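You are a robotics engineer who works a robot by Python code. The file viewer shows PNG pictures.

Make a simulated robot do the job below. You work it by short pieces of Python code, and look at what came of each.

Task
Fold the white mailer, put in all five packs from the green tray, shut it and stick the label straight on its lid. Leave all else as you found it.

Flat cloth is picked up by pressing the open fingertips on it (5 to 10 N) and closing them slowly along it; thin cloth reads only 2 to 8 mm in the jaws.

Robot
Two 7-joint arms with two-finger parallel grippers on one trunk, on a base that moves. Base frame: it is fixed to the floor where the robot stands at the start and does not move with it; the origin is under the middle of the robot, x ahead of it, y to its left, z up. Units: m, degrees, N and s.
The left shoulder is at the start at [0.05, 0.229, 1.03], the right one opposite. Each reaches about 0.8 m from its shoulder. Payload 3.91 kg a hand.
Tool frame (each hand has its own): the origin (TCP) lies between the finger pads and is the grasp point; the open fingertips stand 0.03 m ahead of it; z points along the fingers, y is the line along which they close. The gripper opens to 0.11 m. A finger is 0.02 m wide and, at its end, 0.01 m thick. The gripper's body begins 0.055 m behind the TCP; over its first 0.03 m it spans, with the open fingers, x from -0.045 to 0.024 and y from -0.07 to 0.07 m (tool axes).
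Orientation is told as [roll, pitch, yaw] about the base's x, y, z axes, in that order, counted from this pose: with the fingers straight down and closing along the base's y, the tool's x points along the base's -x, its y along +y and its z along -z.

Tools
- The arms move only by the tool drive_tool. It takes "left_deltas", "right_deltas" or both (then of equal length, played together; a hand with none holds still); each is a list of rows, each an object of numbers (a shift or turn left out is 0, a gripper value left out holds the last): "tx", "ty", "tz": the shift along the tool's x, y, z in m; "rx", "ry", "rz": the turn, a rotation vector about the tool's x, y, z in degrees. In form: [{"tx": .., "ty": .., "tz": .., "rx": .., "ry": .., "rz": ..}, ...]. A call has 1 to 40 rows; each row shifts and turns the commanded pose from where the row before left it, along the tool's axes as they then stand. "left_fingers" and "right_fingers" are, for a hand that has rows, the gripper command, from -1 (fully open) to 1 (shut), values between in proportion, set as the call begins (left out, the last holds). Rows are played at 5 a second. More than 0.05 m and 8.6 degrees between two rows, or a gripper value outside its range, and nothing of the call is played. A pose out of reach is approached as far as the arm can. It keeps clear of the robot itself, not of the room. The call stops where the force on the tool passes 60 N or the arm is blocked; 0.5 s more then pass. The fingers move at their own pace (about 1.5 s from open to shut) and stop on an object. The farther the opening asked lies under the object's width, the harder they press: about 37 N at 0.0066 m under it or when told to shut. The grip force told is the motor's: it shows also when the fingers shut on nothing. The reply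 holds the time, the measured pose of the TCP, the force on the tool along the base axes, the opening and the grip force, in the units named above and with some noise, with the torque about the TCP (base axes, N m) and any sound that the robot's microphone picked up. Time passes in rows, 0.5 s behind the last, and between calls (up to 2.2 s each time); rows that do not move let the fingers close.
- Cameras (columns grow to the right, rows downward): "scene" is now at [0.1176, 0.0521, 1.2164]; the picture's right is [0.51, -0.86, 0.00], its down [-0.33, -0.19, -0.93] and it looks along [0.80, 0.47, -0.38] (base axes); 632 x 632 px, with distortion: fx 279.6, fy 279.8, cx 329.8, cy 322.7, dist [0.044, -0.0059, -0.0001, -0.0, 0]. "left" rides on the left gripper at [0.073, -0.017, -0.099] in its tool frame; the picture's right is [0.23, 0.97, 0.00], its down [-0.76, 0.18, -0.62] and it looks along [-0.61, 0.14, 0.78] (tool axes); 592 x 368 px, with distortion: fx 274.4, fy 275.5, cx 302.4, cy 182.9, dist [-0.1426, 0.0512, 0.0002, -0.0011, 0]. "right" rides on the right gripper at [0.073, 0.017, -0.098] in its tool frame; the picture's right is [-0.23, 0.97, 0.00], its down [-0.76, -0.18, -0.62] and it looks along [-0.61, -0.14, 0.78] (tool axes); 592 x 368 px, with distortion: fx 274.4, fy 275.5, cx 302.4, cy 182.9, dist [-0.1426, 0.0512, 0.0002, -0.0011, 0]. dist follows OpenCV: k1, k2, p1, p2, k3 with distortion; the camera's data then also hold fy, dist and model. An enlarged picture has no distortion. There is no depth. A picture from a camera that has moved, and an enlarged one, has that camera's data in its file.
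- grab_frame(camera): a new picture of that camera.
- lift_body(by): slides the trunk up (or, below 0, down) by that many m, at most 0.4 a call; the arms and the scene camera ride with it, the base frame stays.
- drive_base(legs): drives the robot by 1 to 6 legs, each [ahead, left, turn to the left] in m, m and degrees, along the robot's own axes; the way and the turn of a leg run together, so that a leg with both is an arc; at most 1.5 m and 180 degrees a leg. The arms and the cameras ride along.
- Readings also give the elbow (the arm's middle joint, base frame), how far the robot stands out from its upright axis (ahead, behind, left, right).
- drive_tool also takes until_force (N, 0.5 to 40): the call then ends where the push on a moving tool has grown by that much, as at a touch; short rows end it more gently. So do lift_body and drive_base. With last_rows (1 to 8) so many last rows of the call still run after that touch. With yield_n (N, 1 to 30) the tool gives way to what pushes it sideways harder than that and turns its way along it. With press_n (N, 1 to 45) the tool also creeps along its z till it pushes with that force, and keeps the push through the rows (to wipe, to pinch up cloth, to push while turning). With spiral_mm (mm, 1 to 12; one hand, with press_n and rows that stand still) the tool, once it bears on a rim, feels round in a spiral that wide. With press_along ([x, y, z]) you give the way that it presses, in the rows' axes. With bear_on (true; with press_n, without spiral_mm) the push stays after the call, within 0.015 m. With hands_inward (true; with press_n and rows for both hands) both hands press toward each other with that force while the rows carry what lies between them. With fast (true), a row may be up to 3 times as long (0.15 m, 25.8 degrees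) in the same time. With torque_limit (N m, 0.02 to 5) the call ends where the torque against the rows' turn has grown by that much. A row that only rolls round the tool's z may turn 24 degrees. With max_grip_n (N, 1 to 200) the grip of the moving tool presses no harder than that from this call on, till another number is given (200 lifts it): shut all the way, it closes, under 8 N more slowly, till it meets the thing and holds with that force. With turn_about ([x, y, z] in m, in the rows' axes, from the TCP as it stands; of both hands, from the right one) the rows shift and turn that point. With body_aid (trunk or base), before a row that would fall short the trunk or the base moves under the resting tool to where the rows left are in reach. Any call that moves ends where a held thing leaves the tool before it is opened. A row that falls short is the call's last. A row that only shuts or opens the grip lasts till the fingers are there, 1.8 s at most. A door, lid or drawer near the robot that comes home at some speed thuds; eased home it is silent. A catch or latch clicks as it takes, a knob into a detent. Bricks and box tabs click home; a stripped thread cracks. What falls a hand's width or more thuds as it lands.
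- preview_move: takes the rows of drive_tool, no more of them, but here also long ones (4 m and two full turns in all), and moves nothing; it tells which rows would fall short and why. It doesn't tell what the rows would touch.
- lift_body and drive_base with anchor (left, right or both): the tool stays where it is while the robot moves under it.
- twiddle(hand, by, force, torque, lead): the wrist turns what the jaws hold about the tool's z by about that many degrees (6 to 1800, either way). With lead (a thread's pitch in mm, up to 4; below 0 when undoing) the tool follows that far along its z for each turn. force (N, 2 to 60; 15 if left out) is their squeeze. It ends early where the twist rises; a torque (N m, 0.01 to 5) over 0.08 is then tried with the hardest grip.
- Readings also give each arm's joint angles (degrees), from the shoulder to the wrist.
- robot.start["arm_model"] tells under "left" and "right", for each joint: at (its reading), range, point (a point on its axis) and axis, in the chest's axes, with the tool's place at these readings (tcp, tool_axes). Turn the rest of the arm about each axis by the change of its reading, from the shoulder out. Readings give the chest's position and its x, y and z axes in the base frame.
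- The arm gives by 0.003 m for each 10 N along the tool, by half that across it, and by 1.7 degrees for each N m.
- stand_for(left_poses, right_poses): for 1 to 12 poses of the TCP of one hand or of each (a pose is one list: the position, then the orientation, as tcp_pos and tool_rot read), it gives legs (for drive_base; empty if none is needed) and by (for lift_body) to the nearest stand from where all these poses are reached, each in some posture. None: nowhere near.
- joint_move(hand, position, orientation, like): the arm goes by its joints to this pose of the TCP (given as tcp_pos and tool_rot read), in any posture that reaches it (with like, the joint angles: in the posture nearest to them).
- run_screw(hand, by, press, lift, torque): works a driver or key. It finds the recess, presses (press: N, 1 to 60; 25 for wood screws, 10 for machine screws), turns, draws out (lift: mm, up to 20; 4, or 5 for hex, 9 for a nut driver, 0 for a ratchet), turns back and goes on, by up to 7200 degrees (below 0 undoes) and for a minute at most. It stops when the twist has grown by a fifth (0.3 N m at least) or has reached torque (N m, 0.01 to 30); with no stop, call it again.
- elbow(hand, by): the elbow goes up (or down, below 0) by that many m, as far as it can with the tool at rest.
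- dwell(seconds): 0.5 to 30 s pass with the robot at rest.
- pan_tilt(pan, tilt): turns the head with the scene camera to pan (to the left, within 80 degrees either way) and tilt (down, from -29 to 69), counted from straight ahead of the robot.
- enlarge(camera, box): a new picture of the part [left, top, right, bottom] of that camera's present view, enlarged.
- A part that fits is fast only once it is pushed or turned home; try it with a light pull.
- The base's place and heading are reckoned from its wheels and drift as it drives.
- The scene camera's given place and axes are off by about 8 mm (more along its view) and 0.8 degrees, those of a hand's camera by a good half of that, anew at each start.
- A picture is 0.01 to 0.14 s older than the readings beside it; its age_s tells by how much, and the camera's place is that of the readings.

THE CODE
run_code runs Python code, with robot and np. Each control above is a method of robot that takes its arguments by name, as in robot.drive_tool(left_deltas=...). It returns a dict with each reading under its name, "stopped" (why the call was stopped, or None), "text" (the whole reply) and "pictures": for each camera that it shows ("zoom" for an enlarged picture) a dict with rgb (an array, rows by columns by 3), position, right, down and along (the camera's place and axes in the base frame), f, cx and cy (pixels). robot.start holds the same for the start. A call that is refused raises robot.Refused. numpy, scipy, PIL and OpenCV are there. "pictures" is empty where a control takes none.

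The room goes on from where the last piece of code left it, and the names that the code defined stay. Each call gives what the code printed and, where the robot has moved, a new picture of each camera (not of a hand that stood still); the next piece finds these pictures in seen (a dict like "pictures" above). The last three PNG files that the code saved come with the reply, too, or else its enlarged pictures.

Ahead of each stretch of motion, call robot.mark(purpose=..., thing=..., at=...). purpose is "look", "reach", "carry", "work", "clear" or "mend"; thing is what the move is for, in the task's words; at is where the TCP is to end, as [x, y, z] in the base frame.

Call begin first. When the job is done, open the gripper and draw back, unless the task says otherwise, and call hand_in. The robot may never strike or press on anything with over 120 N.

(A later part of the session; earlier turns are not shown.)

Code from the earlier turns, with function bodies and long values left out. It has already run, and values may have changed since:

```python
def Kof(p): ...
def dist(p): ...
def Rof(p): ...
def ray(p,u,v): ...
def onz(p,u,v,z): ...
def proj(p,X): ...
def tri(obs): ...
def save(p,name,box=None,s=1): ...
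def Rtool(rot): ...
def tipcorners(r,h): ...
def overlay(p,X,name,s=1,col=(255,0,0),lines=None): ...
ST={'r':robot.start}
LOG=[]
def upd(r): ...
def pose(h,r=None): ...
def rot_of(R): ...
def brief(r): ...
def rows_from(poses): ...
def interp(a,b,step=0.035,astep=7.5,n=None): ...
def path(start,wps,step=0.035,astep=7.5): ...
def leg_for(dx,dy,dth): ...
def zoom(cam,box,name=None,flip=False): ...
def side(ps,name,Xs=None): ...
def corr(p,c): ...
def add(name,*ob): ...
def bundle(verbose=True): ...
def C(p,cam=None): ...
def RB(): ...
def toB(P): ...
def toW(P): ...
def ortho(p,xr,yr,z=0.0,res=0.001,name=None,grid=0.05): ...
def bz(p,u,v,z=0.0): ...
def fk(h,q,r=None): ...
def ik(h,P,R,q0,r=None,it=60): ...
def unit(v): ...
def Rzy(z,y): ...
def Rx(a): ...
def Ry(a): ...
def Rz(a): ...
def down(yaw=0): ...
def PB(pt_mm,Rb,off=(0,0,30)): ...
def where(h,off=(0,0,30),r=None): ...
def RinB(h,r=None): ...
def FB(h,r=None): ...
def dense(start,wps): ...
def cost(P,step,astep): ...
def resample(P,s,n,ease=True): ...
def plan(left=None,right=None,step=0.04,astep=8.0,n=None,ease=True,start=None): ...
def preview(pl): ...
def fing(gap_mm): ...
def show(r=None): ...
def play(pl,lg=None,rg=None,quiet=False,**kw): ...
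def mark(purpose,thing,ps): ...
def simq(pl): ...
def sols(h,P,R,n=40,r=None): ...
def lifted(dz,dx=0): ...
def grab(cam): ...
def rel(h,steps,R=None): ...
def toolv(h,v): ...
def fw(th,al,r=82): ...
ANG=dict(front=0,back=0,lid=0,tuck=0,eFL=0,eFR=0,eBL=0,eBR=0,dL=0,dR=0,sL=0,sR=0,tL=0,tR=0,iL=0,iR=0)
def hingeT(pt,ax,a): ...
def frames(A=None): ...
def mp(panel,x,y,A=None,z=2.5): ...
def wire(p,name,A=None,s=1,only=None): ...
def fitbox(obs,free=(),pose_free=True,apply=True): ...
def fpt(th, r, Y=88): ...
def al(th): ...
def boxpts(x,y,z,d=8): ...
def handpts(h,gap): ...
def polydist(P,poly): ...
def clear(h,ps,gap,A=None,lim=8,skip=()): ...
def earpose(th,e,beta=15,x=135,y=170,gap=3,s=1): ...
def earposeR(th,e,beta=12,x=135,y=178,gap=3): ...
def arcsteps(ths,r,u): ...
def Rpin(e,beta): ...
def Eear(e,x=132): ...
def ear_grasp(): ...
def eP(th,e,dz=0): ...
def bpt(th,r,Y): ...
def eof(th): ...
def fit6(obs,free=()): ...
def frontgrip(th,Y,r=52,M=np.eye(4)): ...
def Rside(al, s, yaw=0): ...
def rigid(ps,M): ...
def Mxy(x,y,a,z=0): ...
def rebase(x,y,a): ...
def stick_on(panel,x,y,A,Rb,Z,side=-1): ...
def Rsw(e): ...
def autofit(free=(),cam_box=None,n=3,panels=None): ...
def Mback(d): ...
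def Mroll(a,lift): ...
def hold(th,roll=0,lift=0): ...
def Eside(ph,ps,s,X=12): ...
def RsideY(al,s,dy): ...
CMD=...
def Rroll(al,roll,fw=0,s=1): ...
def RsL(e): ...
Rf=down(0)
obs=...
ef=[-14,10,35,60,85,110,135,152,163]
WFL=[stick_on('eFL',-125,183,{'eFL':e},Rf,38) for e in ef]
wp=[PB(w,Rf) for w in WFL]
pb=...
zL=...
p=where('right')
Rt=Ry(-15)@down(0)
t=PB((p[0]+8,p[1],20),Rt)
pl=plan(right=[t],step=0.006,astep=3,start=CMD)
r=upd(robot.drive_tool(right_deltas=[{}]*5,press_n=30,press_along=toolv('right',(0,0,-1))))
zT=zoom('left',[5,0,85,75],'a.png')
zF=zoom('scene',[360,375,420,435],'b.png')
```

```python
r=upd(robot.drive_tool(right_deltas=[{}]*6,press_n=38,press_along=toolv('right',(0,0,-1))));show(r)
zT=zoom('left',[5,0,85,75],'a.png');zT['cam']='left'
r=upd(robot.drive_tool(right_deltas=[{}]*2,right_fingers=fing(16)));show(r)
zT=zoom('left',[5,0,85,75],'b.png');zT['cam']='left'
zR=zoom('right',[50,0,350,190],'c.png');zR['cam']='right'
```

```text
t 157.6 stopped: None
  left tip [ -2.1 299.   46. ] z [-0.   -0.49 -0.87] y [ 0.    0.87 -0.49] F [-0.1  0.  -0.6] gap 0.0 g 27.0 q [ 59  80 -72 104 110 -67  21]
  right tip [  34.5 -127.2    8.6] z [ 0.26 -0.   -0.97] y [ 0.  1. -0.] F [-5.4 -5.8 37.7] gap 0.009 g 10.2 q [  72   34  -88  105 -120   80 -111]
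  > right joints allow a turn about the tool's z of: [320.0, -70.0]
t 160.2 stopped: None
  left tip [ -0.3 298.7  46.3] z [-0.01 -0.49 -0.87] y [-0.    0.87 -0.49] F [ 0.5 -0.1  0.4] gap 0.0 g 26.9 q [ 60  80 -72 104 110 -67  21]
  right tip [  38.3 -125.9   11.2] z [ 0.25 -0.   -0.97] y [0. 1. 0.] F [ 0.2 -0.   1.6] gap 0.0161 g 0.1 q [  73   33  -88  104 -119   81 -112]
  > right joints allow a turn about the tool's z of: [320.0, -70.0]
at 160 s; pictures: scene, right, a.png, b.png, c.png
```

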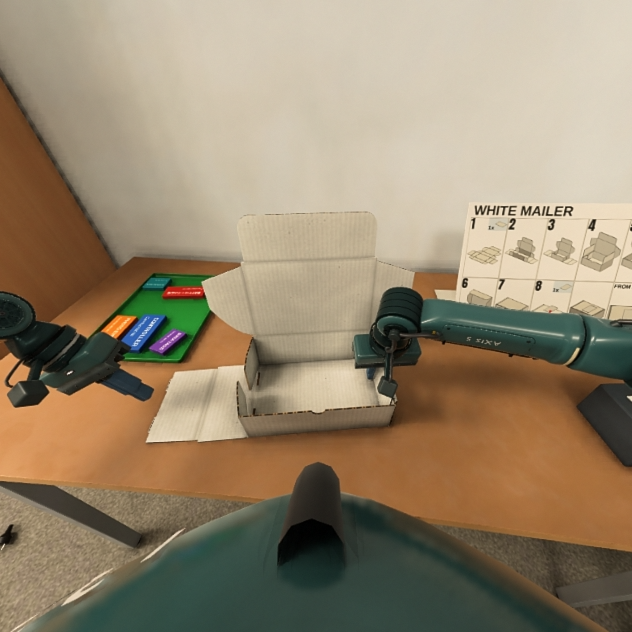

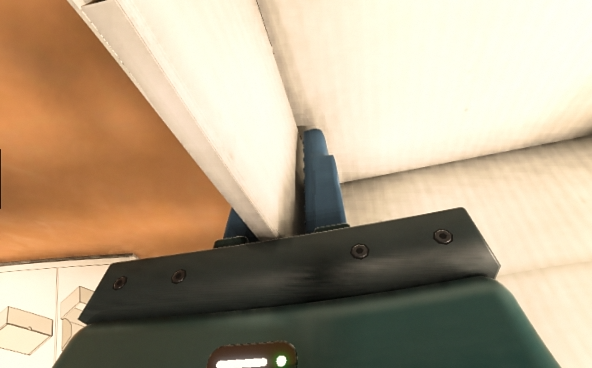

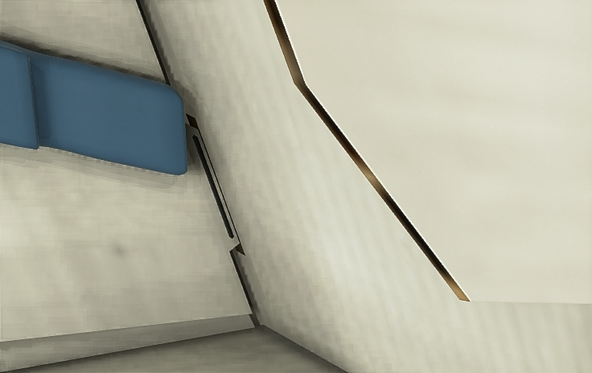

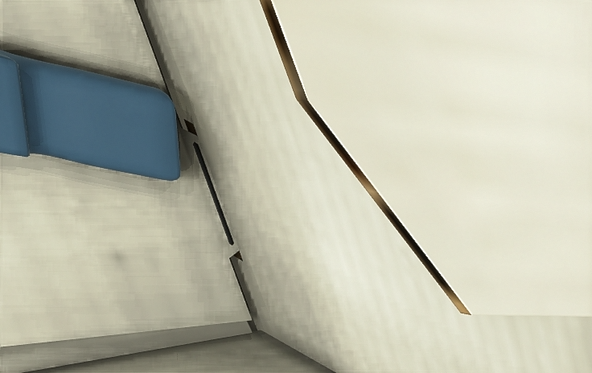

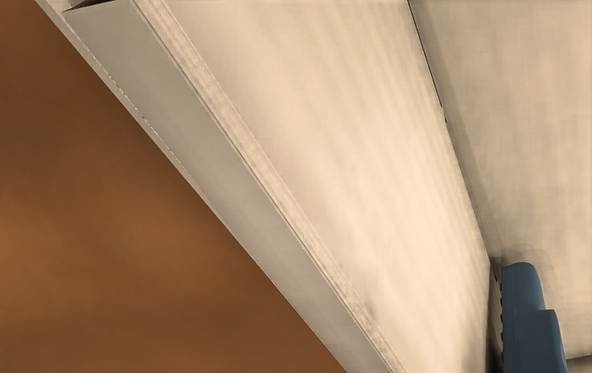

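```python
for r_ in LOG[-3:]: print(r_['text'],'\n')
zF=zoom('scene',[360,375,420,435],'b.png');zF['cam']='scene'
zR=zoom('right',[235,0,305,70],'a.png');zR['cam']='right'
zR=zoom('right',[195,150,305,250],'c.png');zR['cam']='right'
```

```text
t: 156.2
left_tcp_pos: [0.4212, 0.8899, 0.8744]
left_tool_rot: [-29.5, 0.1, 26.9]
left_contact_force: [0.0, 0.1, 0.6]
left_mean force: [0.02, 0.0, -0.54]
left_moment: [-0.01, 0.01, -0.02]
left_finger_gap: 0.0
left_grip_force: 26.6
left_joint angles: [59.4, 79.7, -72.0, 104.0, 109.8, -66.9, 20.9]
left_elbow: [0.0864, 0.9657, 1.092]
right_tcp_pos: [0.6457, 0.5105, 0.8409]
right_tool_rot: [0.0, -15.6, 26.9]
right_contact_force: [-0.1, -5.0, 21.0]
right_mean force: [-0.32, -3.43, 14.24]
right_moment: [-0.15, 0.1, -0.04]
right_finger_gap: 0.009
right_grip_force: 9.6
right_joint angles: [72.4, 33.8, -88.1, 105.5, -120.7, 80.6, -111.2]
right_elbow: [0.6028, 0.1887, 1.0485]
right joints allow a turn about the tool's z of: [320.0, -70.0]
trunk travel left (down, up): [-0.347, 0.156]
robot x, y, heading: [0.172, 0.4345, 21.9]
stands out: [0.495, 0.295, 0.591, 0.442]
chest position: [0.1744, 0.429, 1.1286]
chest axes: [[0.9276, 0.3735, 0.0018], [-0.3735, 0.9276, 0.0], [-0.0017, -0.0007, 1.0]]
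head pan, tilt: [-0.1, 42.0] 

t: 157.6
left_tcp_pos: [0.4204, 0.8892, 0.8726]
left_tool_rot: [-29.5, 0.0, 26.9]
left_contact_force: [-0.1, 0.0, -0.6]
left_mean force: [-0.23, 0.17, 0.19]
left_moment: [0.02, -0.02, 0.02]
left_finger_gap: 0.0
left_grip_force: 27.0
left_joint angles: [59.4, 79.7, -72.0, 104.0, 109.8, -66.9, 20.9]
left_elbow: [0.0864, 0.9657, 1.092]
right_tcp_pos: [0.6455, 0.5091, 0.8381]
right_tool_rot: [-0.2, -15.2, 26.7]
right_contact_force: [-2.2, -7.6, 37.7]
right_mean force: [-1.77, -6.79, 33.73]
right_moment: [-0.49, 0.47, -0.1]
right_finger_gap: 0.009
right_grip_force: 10.2
right_joint angles: [72.2, 33.5, -88.2, 104.9, -120.5, 80.5, -111.4]
right_elbow: [0.6021, 0.1905, 1.0472]
right joints allow a turn about the tool's z of: [320.0, -70.0]
trunk travel left (down, up): [-0.347, 0.156]
robot x, y, heading: [0.172, 0.4345, 21.9]
stands out: [0.495, 0.295, 0.591, 0.441]
chest position: [0.1723, 0.4297, 1.1279]
chest axes: [[0.9276, 0.3735, 0.0032], [-0.3735, 0.9276, -0.0001], [-0.003, -0.0011, 1.0]]
head pan, tilt: [-0.1, 42.0] 

t: 160.2
left_tcp_pos: [0.4222, 0.8899, 0.8729]
left_tool_rot: [-29.6, 0.3, 26.8]
left_contact_force: [0.5, 0.1, 0.4]
left_mean force: [0.09, 0.03, 0.22]
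left_moment: [-0.01, 0.03, 0.03]
left_finger_gap: 0.0
left_grip_force: 26.9
left_joint angles: [59.5, 79.7, -72.0, 104.0, 109.8, -67.0, 21.0]
left_elbow: [0.085, 0.9667, 1.0939]
right_tcp_pos: [0.6488, 0.5121, 0.8408]
right_tool_rot: [0.0, -14.2, 26.8]
right_contact_force: [0.2, 0.1, 1.6]
right_mean force: [0.01, -0.17, 1.49]
right_moment: [-0.02, 0.07, 0.01]
right_finger_gap: 0.0161
right_grip_force: 0.1
right_joint angles: [72.7, 33.4, -87.8, 104.4, -119.1, 80.9, -112.0]
right_elbow: [0.6042, 0.1914, 1.0489]
right joints allow a turn about the tool's z of: [320.0, -70.0]
trunk travel left (down, up): [-0.348, 0.155]
robot x, y, heading: [0.172, 0.4345, 21.9]
stands out: [0.499, 0.295, 0.591, 0.44]
chest position: [0.1749, 0.4304, 1.1291]
chest axes: [[0.9276, 0.3736, 0.0001], [-0.3736, 0.9276, -0.0001], [-0.0001, 0.0, 1.0]]
head pan, tilt: [-0.1, 42.0]
at 160 s; pictures: b.png, a.png, c.png
```

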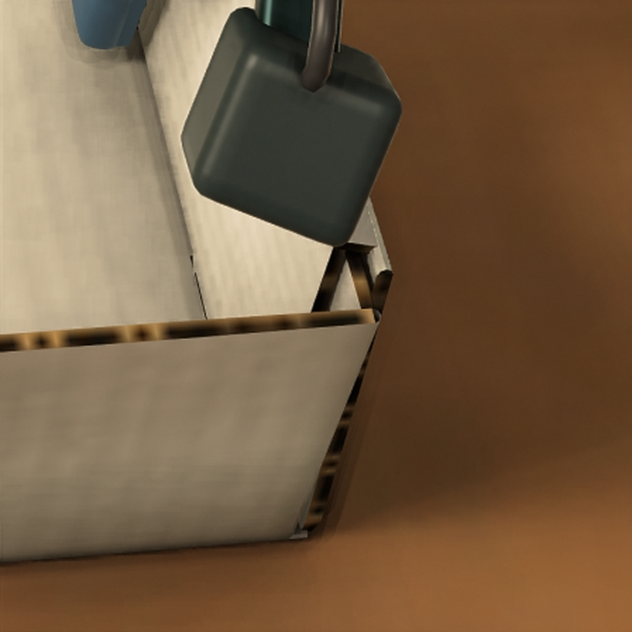

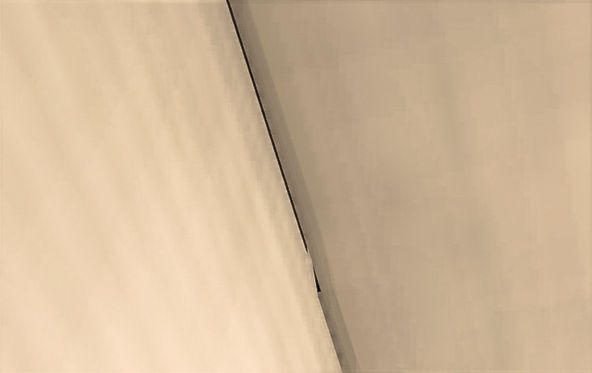

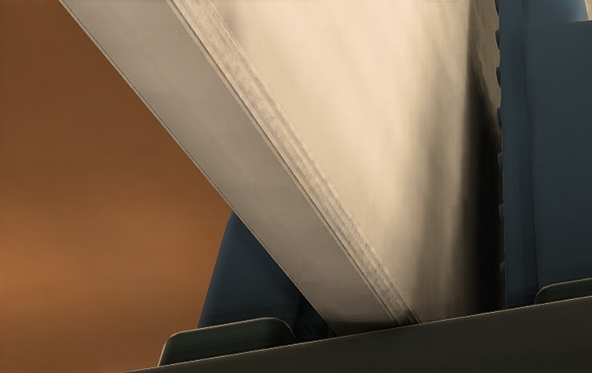

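```python
mark('reach','white mailer right side wall',pose('right'))
r=upd(robot.drive_tool(right_deltas=[{}],right_fingers=1,max_grip_n=16));show(r)
zS=zoom('scene',[140,310,300,470],'a.png');zS['cam']='scene'
zF=zoom('scene',[360,375,420,435],'b.png');zF['cam']='scene'
zT=zoom('left',[5,0,85,75],'c.png');zT['cam']='left'
```

```text
t 161.3 stopped: None
  left tip [ -0.3 298.7  46.2] z [-0.01 -0.49 -0.87] y [-0.    0.87 -0.49] F [-0.2 -0.1 -1.4] gap 0.0 g 26.9 q [ 59  80 -72 104 110 -67  21]
  right tip [  38.2 -126.1   10.8] z [ 0.25 -0.   -0.97] y [0. 1. 0.] F [ 0.9 -0.7  2.7] gap 0.0088 g 24.2 q [  73   33  -88  104 -119   81 -112]
  > right joints allow a turn about the tool's z of: [320.0, -70.0]
at 161 s; pictures: scene, right, a.png, b.png, c.png
```

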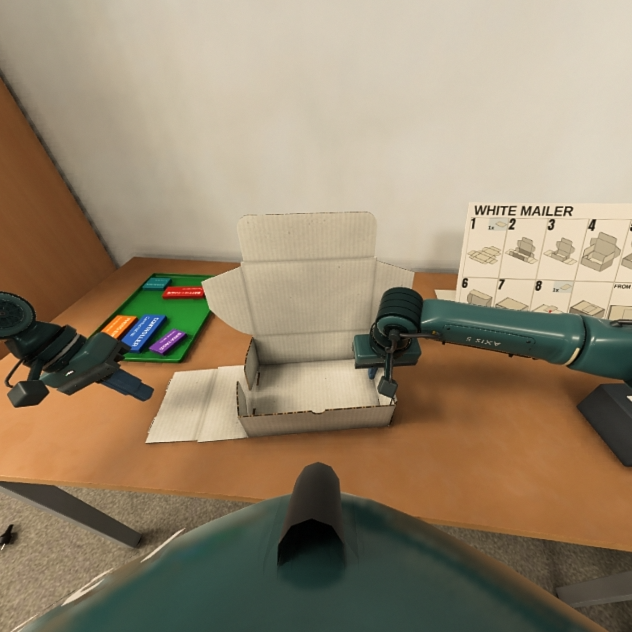

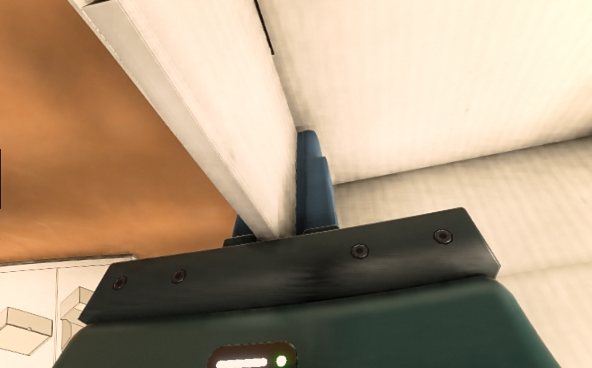

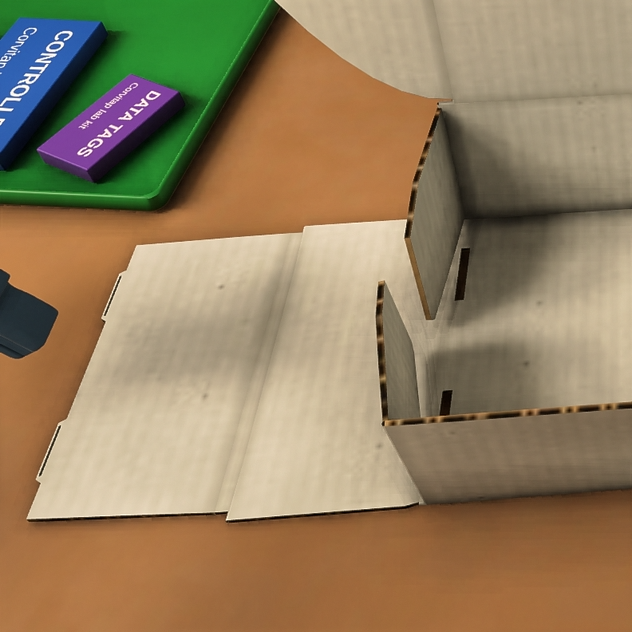

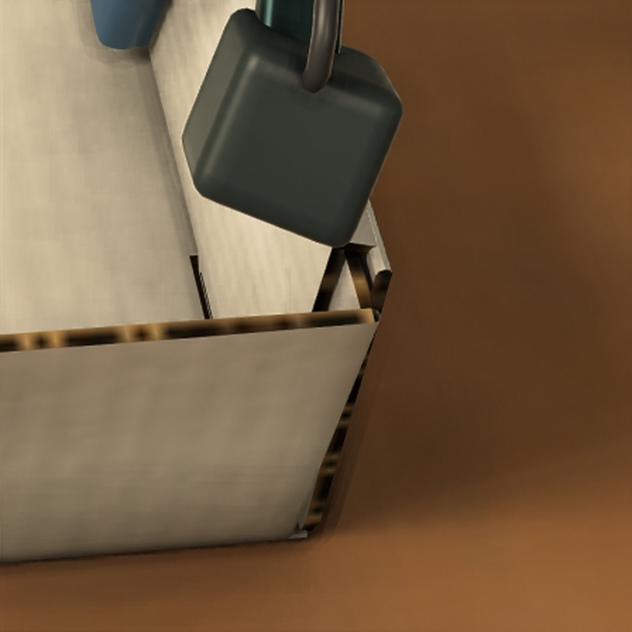

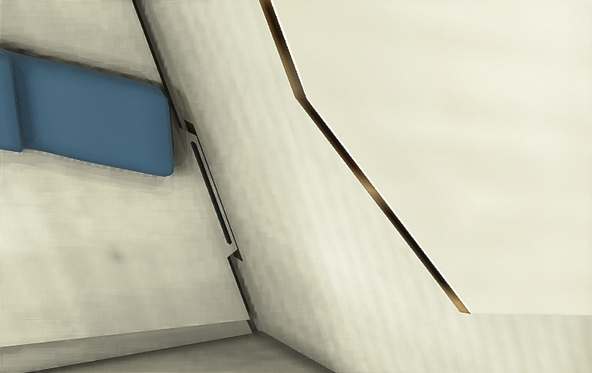

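```python
ANG.update(front=87,back=87,tR=90,iR=90,eFL=84,eBL=86)
obs=[(zS,466,248,'base',60,121.7),(zS,459,299,'base',27,121.7),(zS,448,391,'base',-27,121.7),(zS,26,519,'iL',-75.5,299),(zS,137,245,'iL',75.5,299),(zS,385,421,'front',-164,125.5),(zS,440,105,'back',163,125.5),(zS,410,238,'eBL',146,202.5),(zS,383,283,'eFL',-146.5,202.5),(zF,374,312,'front',-164,-125.5),(zF,198,256,'base',-27,-121.7)]
fitbox(obs,free=('front','back','eBL','eFL'))
GR=pose('right')
def holdR(a,lift):
    M=hingeT((0,-130,0),(1,0,0),a);M[2,3]+=lift;return rigid(GR,M)
s=1
tU=PB((12,313,15),Rside(32,1),(0,-10,30))
pl=plan(left=[PB((8,312,32),Rside(32,1),(0,-10,30)),tU],step=0.012,n=6)
n=len(pl['left'])-1
pl['right']=[GR]+[holdR(4.2*u,2*u) for u in np.linspace(0,1,n+1)[1:]]
# the left tip must be outside the edge before the panel rises past it
print([where('left',(0,-10,30)).round()]+[(toB(p[0]+p[1]@[0,-.01,.03])*1000).round() for p in pl['left']])
```

```text
shift [ 8.32 -0.33 -0.11] {'front': 85.1, 'back': 84.4, 'eBL': 85.4, 'eFL': 78.7} res mm [-0.  -0.5  0.2 -0.5 -0.4  0.2  0.4  0.2 -0.   0.3 -1.1  0.  -1.1  0.2
 -0.  -0.2 -0.1 -0.7  0.6 -0.3  1.6  0.5]
[array([ -9., 290.,  51.]), array([ -9., 290.,  51.]), array([ -6., 294.,  48.]), array([ -1., 300.,  42.]), array([  4., 307.,  37.]), array([  8., 312.,  30.]), array([ 11., 313.,  20.]), array([ 12., 313.,  15.])]
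at 161 s; pictures: none, as the robot has not moved
```

```python
pL=pl['left']+[pl['left'][-1]]*1
pR=[GR]*4+[holdR(4.2*u,2*u) for u in (0.25,0.5,0.75,1.0)];pR=pR[:len(pL)]
pl={'left':pL,'right':pR};print(len(pL),len(pR))
if 'every row' in preview(pl):
    mark('reach','white mailer left side wall',tU)
    r=play(pl);CMD={h:P[-1] for h,P in pl.items()}
    zS=zoom('scene',[130,300,300,470],'a.png');zS['cam']='scene'
    zL=zoom('left',[100,0,450,220],'b.png');zL['cam']='left'
```

```text
8 8
preview 7 rows: every row is in reach
t 163.8 stopped: None
  left tip [ 11.  323.7   8.7] z [ 0.01 -0.53 -0.85] y [-0.    0.85 -0.53] F [0.1 0.8 0.4] gap 0.0 g 27.0 q [ 55  76 -73  93 114 -65  10]
  right tip [  28.8 -126.6    9.1] z [ 0.26  0.07 -0.96] y [0.   1.   0.07] F [ 2.2 -3.  34.4] gap 0.0088 g 23.4 q [  71   36  -87  105 -119   77 -113]
  > left joints allow a turn about the tool's z of: [180.0, -160.0]
  > right joints allow a turn about the tool's z of: [320.0, -70.0]
at 164 s; pictures: scene, right, left, a.png, b.png
```

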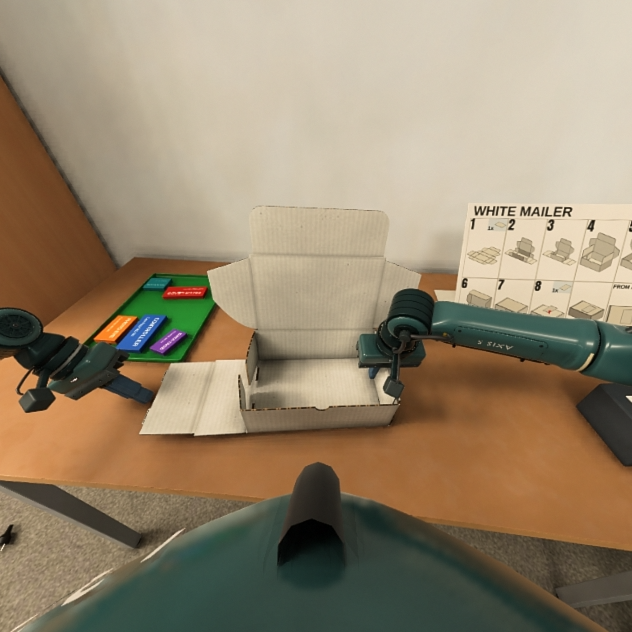

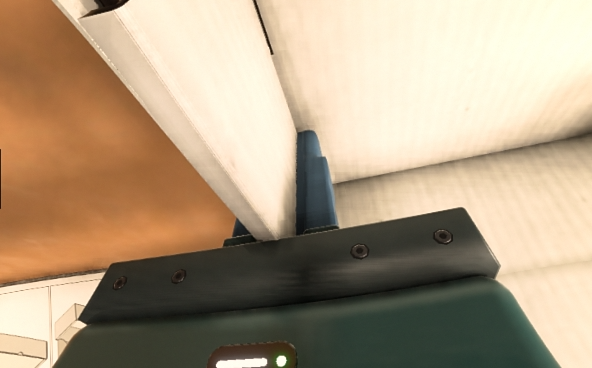

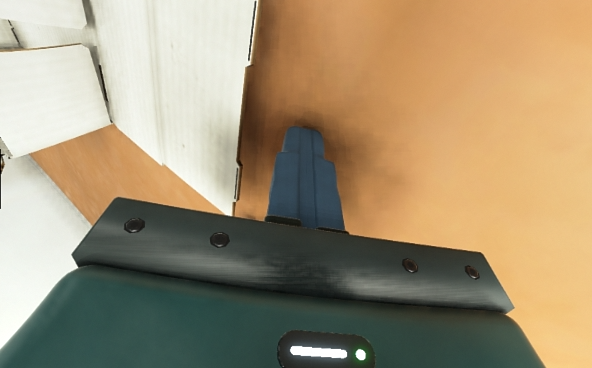

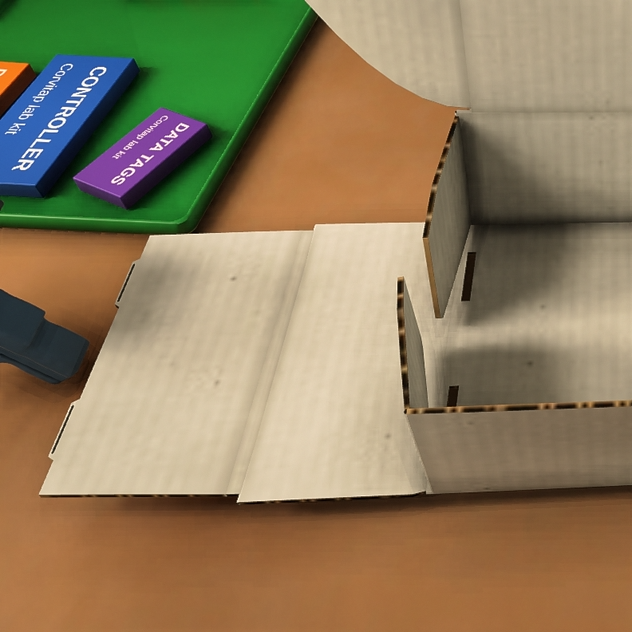

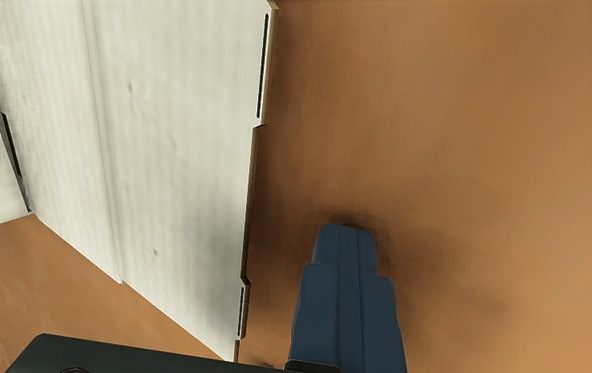

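```python
UPL=(0,-10,30);s=1
print(toB(onz(C(zL),252,205,0.8005+0.027))*1000)
pre=[PB((12,303,15),Rside(32,1),UPL),PB((12,293,15.5),Rside(32,1),UPL)]
lift=[]
for ph,ps,al_ in [(8,7,34),(13,12,38),(19,18,42),(25,24,46),(32,29,50)]:
    Rb=Rside(al_,s);lift.append(PB(Eside(ph,ps,s)+Rb[:,2]*12,Rb,UPL))
lift.append(PB((12,205,96),Rside(55,s)))
p1=plan(left=pre,step=0.010,start=CMD)['left'];p2=plan(left=lift,step=0.015,start={'left':p1[-1]})['left']
pL=p1+p2[1:]
flatR=holdR(0,14)
pR=[CMD['right']]*(len(p1)+1)+interp(CMD['right'],flatR,n=5);pR+=[flatR]*(len(pL)-len(pR))
pl={'left':pL,'right':pR}
if 'every row' in preview(pl):
    mark('work','white mailer left side wall',pL[-1])
    r=play(pl);CMD={h:P[-1] for h,P in pl.items()}
    zS=zoom('scene',[130,280,310,460],'a.png');zS['cam']='scene'
```

```text
[  0.541  295.3265  27.    ]
preview 14 rows: every row is in reach
t 166.8 stopped: None
  left tip [ 13.7 205.6  94.1] z [ 0.01 -0.82 -0.57] y [ 0.    0.57 -0.82] F [0.1 1.4 0.1] gap 0.0 g 26.9 q [ 53  73 -65 100 132 -60  11]
  right tip [  27.3 -125.3    9.2] z [ 0.26  0.   -0.97] y [0. 1. 0.] F [ 5.4 -1.6 14.4] gap 0.0088 g 22.9 q [  72   34  -88  105 -120   80 -111]
  > left joints allow a turn about the tool's z of: [190.0, -170.0]
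  > right joints allow a turn about the tool's z of: [320.0, -70.0]
at 167 s; pictures: scene, right, left, a.png
```

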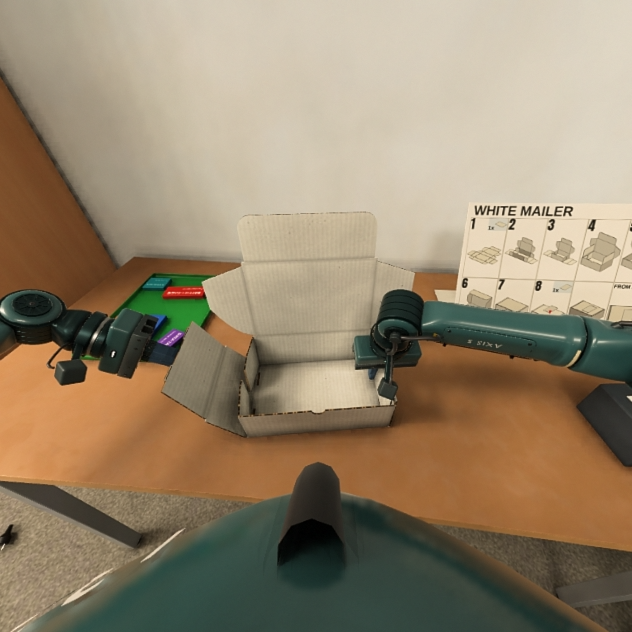

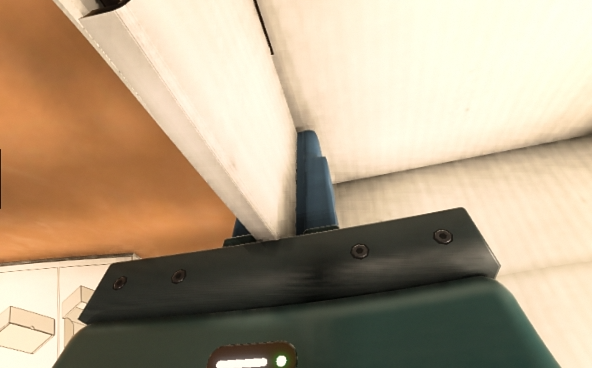

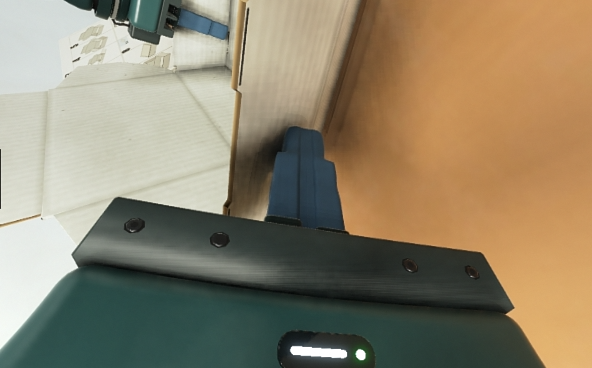

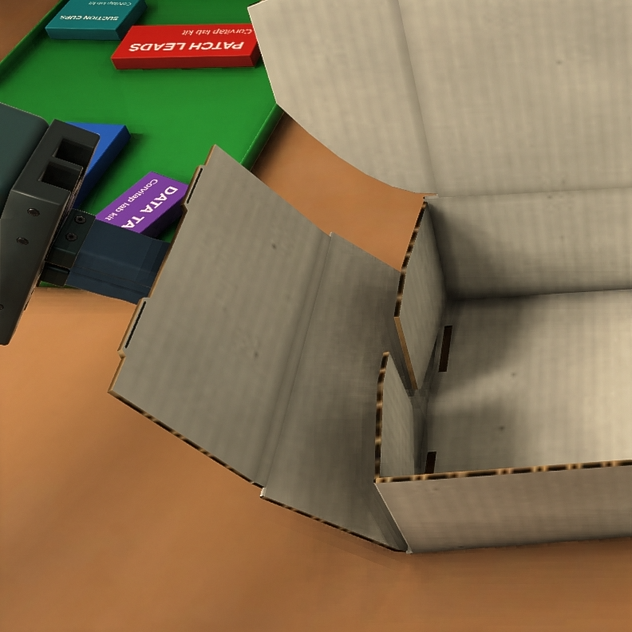

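```python
G=60;LWL=(0,G/2,30)
w1=[PB((14,185,95),Rside(55,s)),PB((14,150,91),Rside(54,s)),PB((14,133,62),Rside(52,s),LWL)]
w2=[PB((14,132.5,62),Rside(a,s),LWL) for a in (44,33,22,11)]+[PB((14,132.5,59),Rside(2,s),LWL),PB((14,132.5,46),Rside(0,s),LWL)]
p1=plan(left=w1,step=0.011,start=CMD,ease=False)['left'];p2=plan(left=w2,step=0.012,astep=5.5,start={'left':p1[-1]})['left']
pl={'left':p1+p2[1:]}
if 'every row' in preview(pl):
    mark('work','white mailer left side wall',w2[-1])
    r=play(pl,lg=G);CMD['left']=w2[-1];print(where('left',LWL))
    zS=zoom('scene',[210,330,320,440],'a.png');zS['cam']='scene'
```

```text
preview 21 rows: every row is in reach
t 171.4 stopped: None
  left tip [ 14.6 105.1  45.9] z [ 0.01 -0.01 -1.  ] y [-0.    1.   -0.01] F [-0.  -0.3  2.9] gap 0.0603 g 0.3 q [ 82  36 -92 103  82 -85  72]
  right tip [  27.1 -125.3    9.2] z [ 0.26  0.   -0.97] y [0. 1. 0.] F [ 4.  -1.6 14.4] gap 0.0088 g 23.4 q [  72   34  -88  105 -120   80 -111]
  > left joints allow a turn about the tool's z of: [240.0, -100.0]
[ 14.5373 135.075   45.6917]
at 171 s; pictures: scene, left, a.png
```

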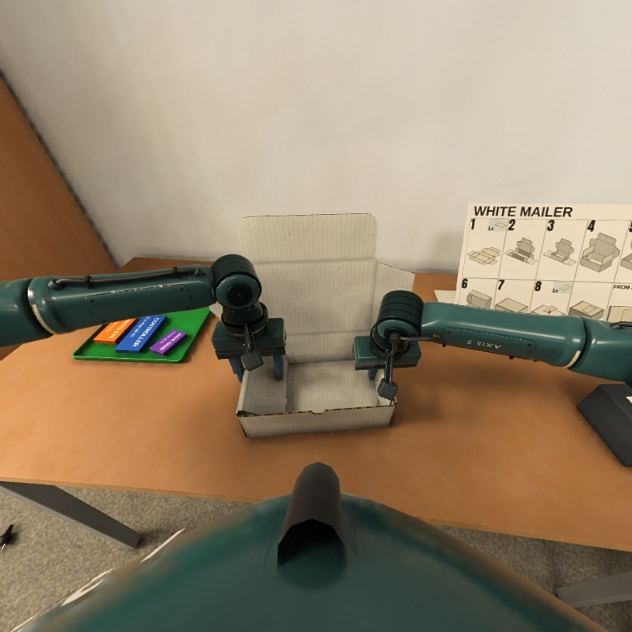

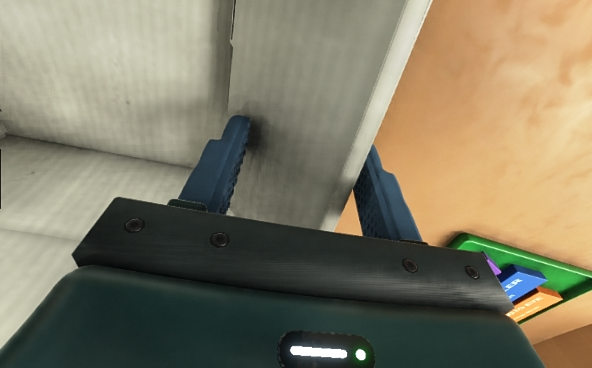

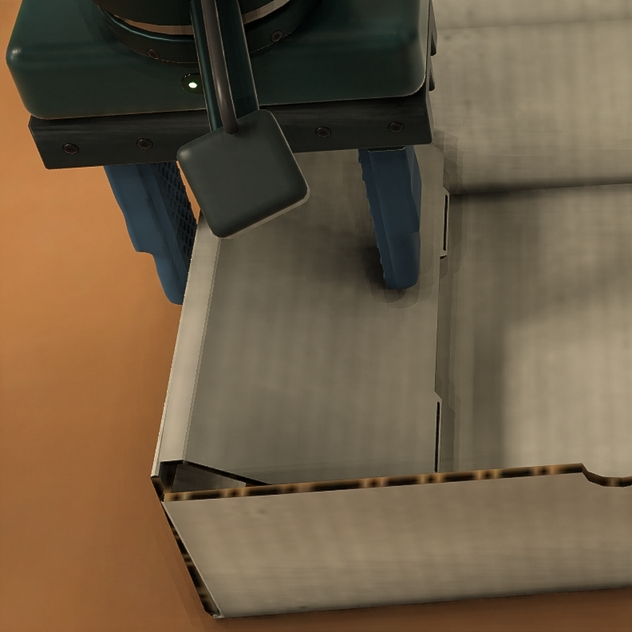

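```python
P,R=CMD['left']
t=(P+RB()@[0,0.0215,-0.005],R)
pl={'left':[CMD['left']]+interp(CMD['left'],t,n=4)+[t]*2}
mark('work','white mailer left side wall',t)
r=play(pl,lg=0,max_grip_n=10);CMD['left']=t
zS=zoom('scene',[220,360,290,430],'a.png');zS['cam']='scene'
zL=zoom('left',[230,0,400,110],'b.png');zL['cam']='left'
```

```text
t 173.4 stopped: None
  left tip [ 14.4 124.5  40.1] z [ 0.01 -0.01 -1.  ] y [-0.    1.   -0.01] F [-0.4 -3.3 -0.3] gap 0.0365 g 1.3 q [ 81  40 -92 105  82 -84  70]
  right tip [  28.4 -125.7   11.2] z [ 0.26  0.   -0.97] y [0. 1. 0.] F [ 3.1 -0.  15.1] gap 0.0088 g 22.6 q [  72   34  -88  105 -120   80 -111]
  > left joints allow a turn about the tool's z of: [240.0, -100.0]
at 175 s; pictures: scene, left, a.png, b.png
```

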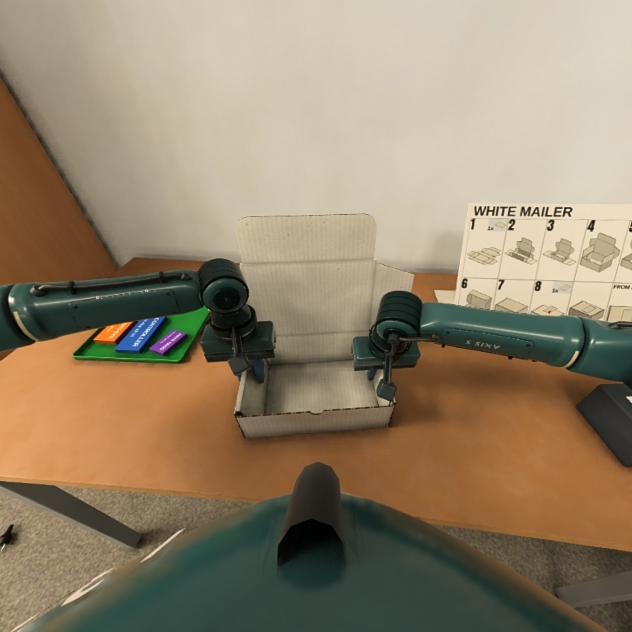

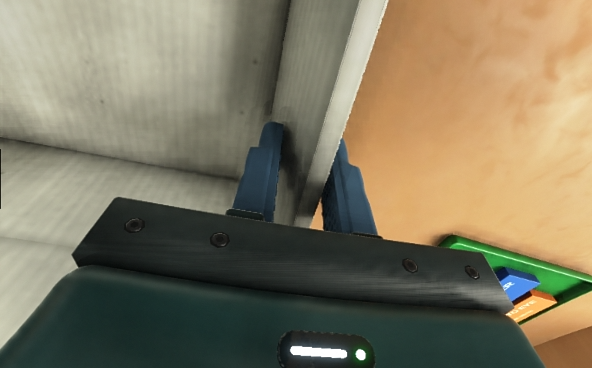

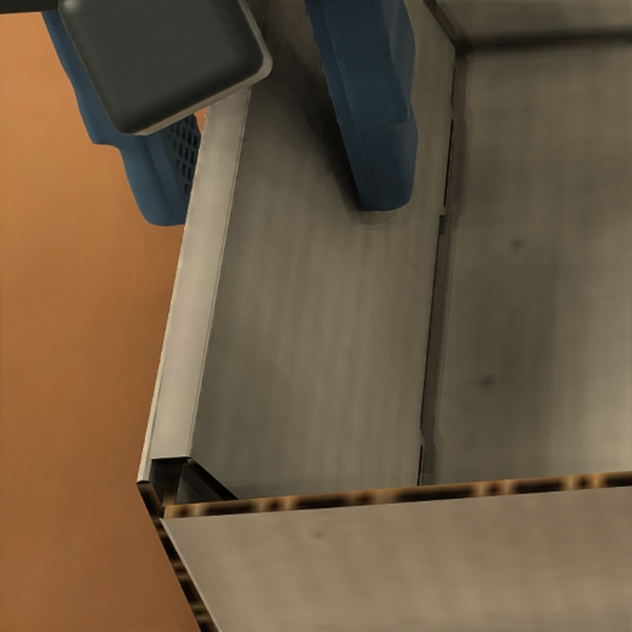

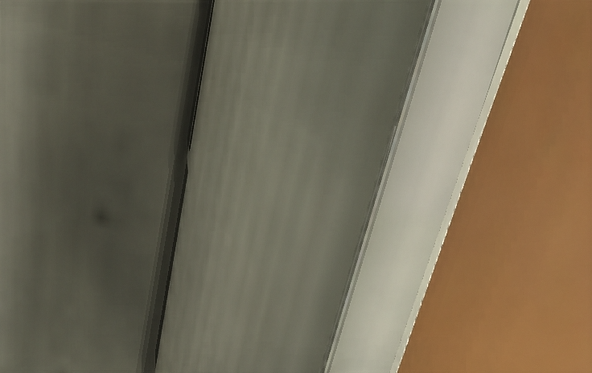

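```python
r=upd(robot.drive_tool(left_deltas=[{}],left_fingers=1,max_grip_n=16));show(r)
if r['left_finger_gap']>0.011:
    r=upd(robot.drive_tool(left_deltas=[{}]*4));show(r)
zS=zoom('scene',[220,360,290,430],'a.png');zS['cam']='scene'
zL=zoom('left',[230,0,400,110],'b.png');zL['cam']='left'
```

```text
t 175.5 stopped: None
  left tip [ 13.5 122.4  39.5] z [ 0.   -0.02 -1.  ] y [ 0.    1.   -0.02] F [-0.3 -7.  -0.3] gap 0.0198 g 13.9 q [ 81  40 -92 105  82 -84  70]
  right tip [  28.2 -124.1    9.9] z [ 0.26  0.   -0.97] y [0. 1. 0.] F [ 2.8  3.3 14.5] gap 0.0088 g 23.4 q [  72   33  -88  105 -120   80 -111]
  > left joints allow a turn about the tool's z of: [240.0, -100.0]
t 176.5 stopped: None
  left tip [ 13.4 122.5  39.7] z [ 0.   -0.02 -1.  ] y [ 0.    1.   -0.02] F [-0.  -6.   0.2] gap 0.0195 g 13.2 q [ 81  40 -92 105  82 -84  70]
  right tip [  28.2 -124.1    9.9] z [ 0.26  0.   -0.97] y [0. 1. 0.] F [ 2.2  4.2 13.9] gap 0.0088 g 23.5 q [  72   33  -88  105 -120   80 -111]
  > left joints allow a turn about the tool's z of: [240.0, -100.0]
at 177 s; pictures: scene, a.png, b.png
```

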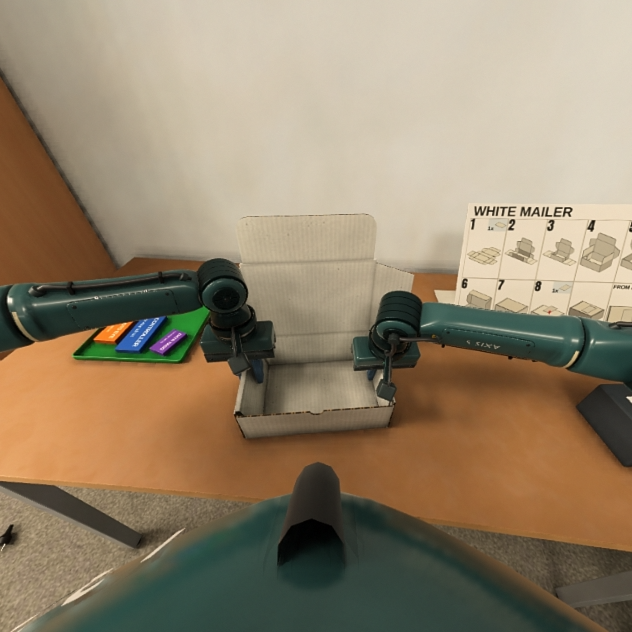

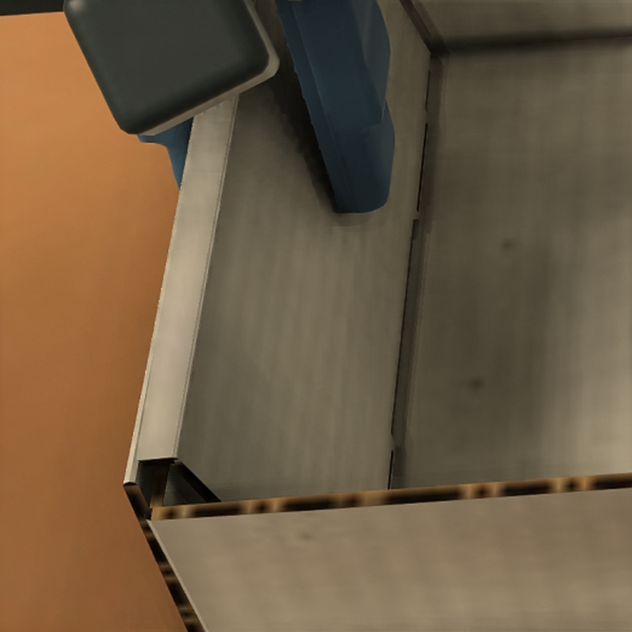

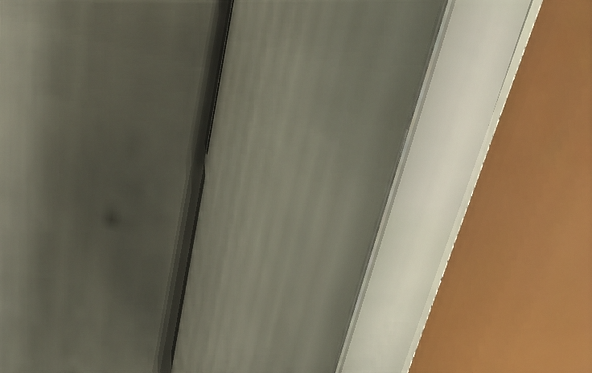

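```python
P,R=CMD['left']
t=(P+RB()@[0,-0.0015,-0.016],R)
pl={'left':[CMD['left']]+interp(CMD['left'],t,n=4)+[t]*2}
r=play(pl,lg=0,max_grip_n=30);CMD['left']=t
zS=zoom('scene',[220,360,290,430],'a.png');zS['cam']='scene'
zL=zoom('left',[230,0,400,110],'b.png');zL['cam']='left'
```

```text
t 177.8 stopped: None
  left tip [ 13.6 122.7  39.3] z [ 0.   -0.02 -1.  ] y [-0.    1.   -0.02] F [-8.3  3.6 35.1] gap 0.0175 g 28.8 q [ 81  40 -91 104  82 -84  70]
  right tip [  28.1 -124.     9.9] z [ 0.26  0.   -0.97] y [0. 1. 0.] F [ 6.7  4.9 12.7] gap 0.0088 g 22.8 q [  72   33  -88  105 -120   80 -111]
  > left joints allow a turn about the tool's z of: [240.0, -100.0]
at 178 s; pictures: scene, a.png, b.png
```

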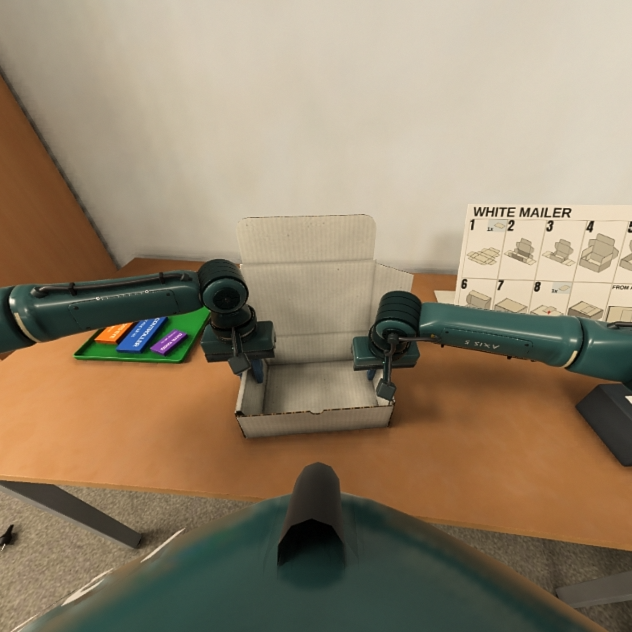

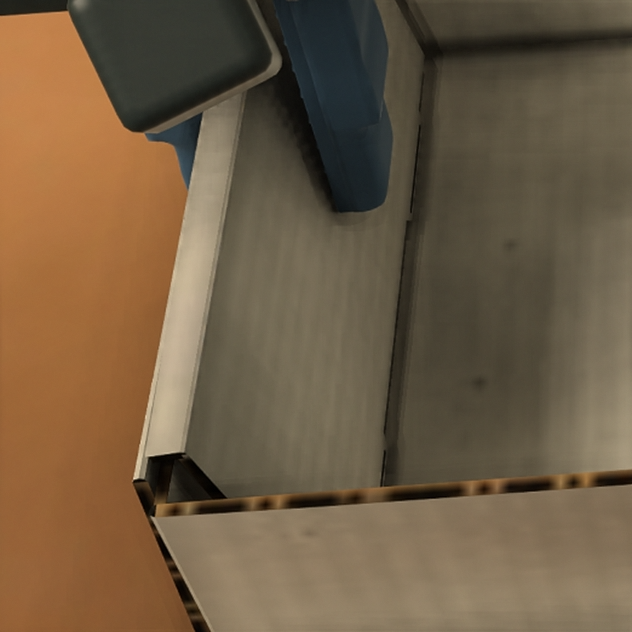

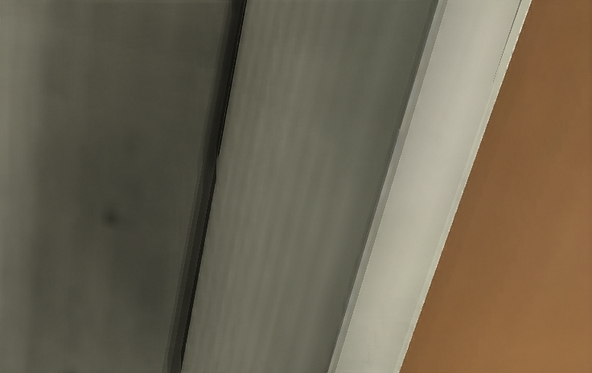

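```python
P,R=CMD['left']
t=(P+RB()@[0,0,0.0175],R)
pl={'left':[CMD['left']]+interp(CMD['left'],t,n=3)+[t]*3}
mark('mend','white mailer left side wall',t)
r=play(pl,lg=0,max_grip_n=37);CMD['left']=t
zS=zoom('scene',[220,360,290,430],'a.png');zS['cam']='scene'
zL=zoom('left',[230,0,400,110],'b.png');zL['cam']='left'
```

```text
t 179.1 stopped: None
  left tip [ 15.7 123.1  41.9] z [ 0.   -0.02 -1.  ] y [ 0.    1.   -0.02] F [-3.6 -1.8  1.3] gap 0.016 g 23.8 q [ 81  40 -91 105  82 -84  70]
  right tip [  28.  -124.5    9.9] z [ 0.26  0.01 -0.97] y [0.01 1.   0.01] F [ 2.8  3.2 13.5] gap 0.0088 g 22.6 q [  72   34  -88  105 -120   80 -111]
  > left joints allow a turn about the tool's z of: [240.0, -100.0]
at 179 s; pictures: scene, a.png, b.png
```

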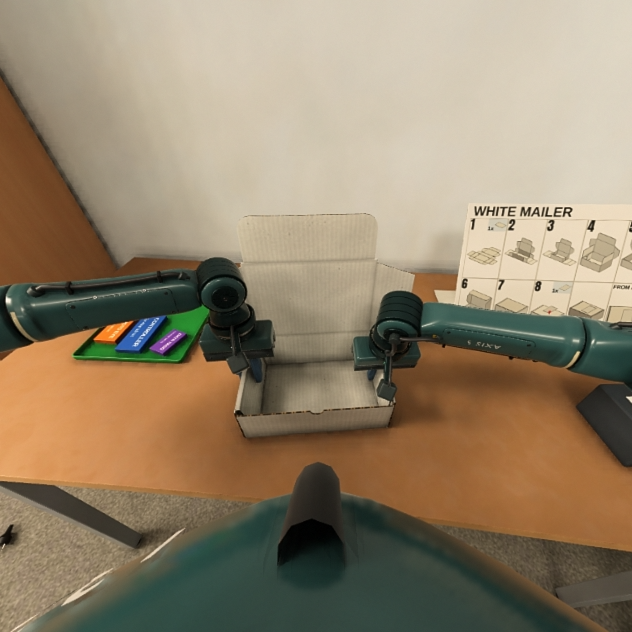

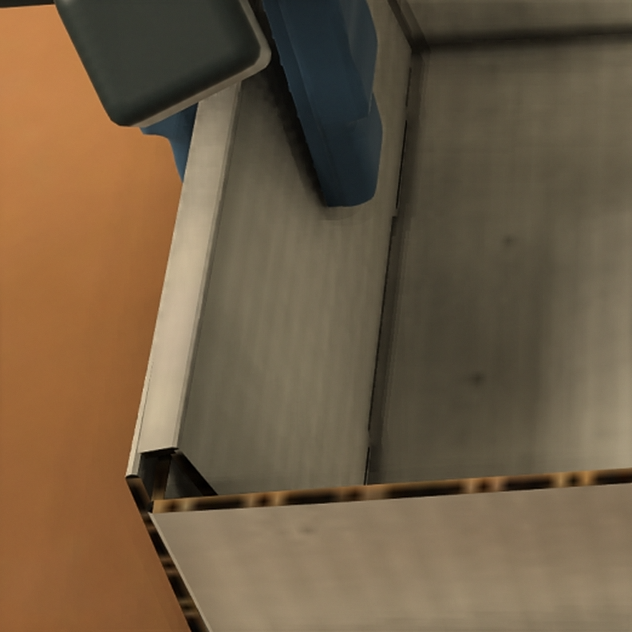

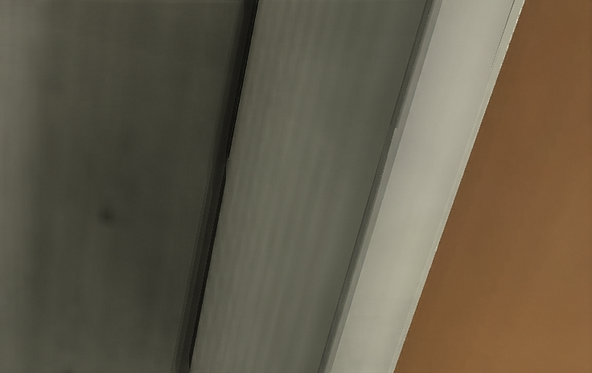

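```python
P,R=CMD['left'];Pb=toB(P)*1000
M=hingeT((0,131,42),(-1,0,0),4)
t=rigid(CMD['left'],M);print((RB().T@t[1]).round(2))
pl={'left':[CMD['left']]+interp(CMD['left'],t,n=3)+[t]*2}
mark('work','white mailer left side wall',t)
r=play(pl,lg=0,max_grip_n=200);CMD['left']=t
zS=zoom('scene',[220,360,290,430],'a.png');zS['cam']='scene'
zL=zoom('left',[230,0,400,110],'b.png');zL['cam']='left'
```

```text
[[-1.   -0.   -0.  ]
 [-0.    1.   -0.07]
 [-0.   -0.07 -1.  ]]
t 180.3 stopped: None
  left tip [ 16.3 124.9  42. ] z [ 0.01 -0.06 -1.  ] y [ 0.    1.   -0.06] F [-1.1  2.8 -1.7] gap 0.0111 g 36.9 q [ 82  42 -92 105  83 -82  69]
  right tip [  26.6 -124.1   10.8] z [ 0.26  0.   -0.97] y [0.01 1.   0.  ] F [ 2.7  2.1 13.1] gap 0.0088 g 22.9 q [  72   34  -88  105 -120   80 -111]
  > left joints allow a turn about the tool's z of: [240.0, -100.0]
at 180 s; pictures: scene, left, a.png, b.png
```

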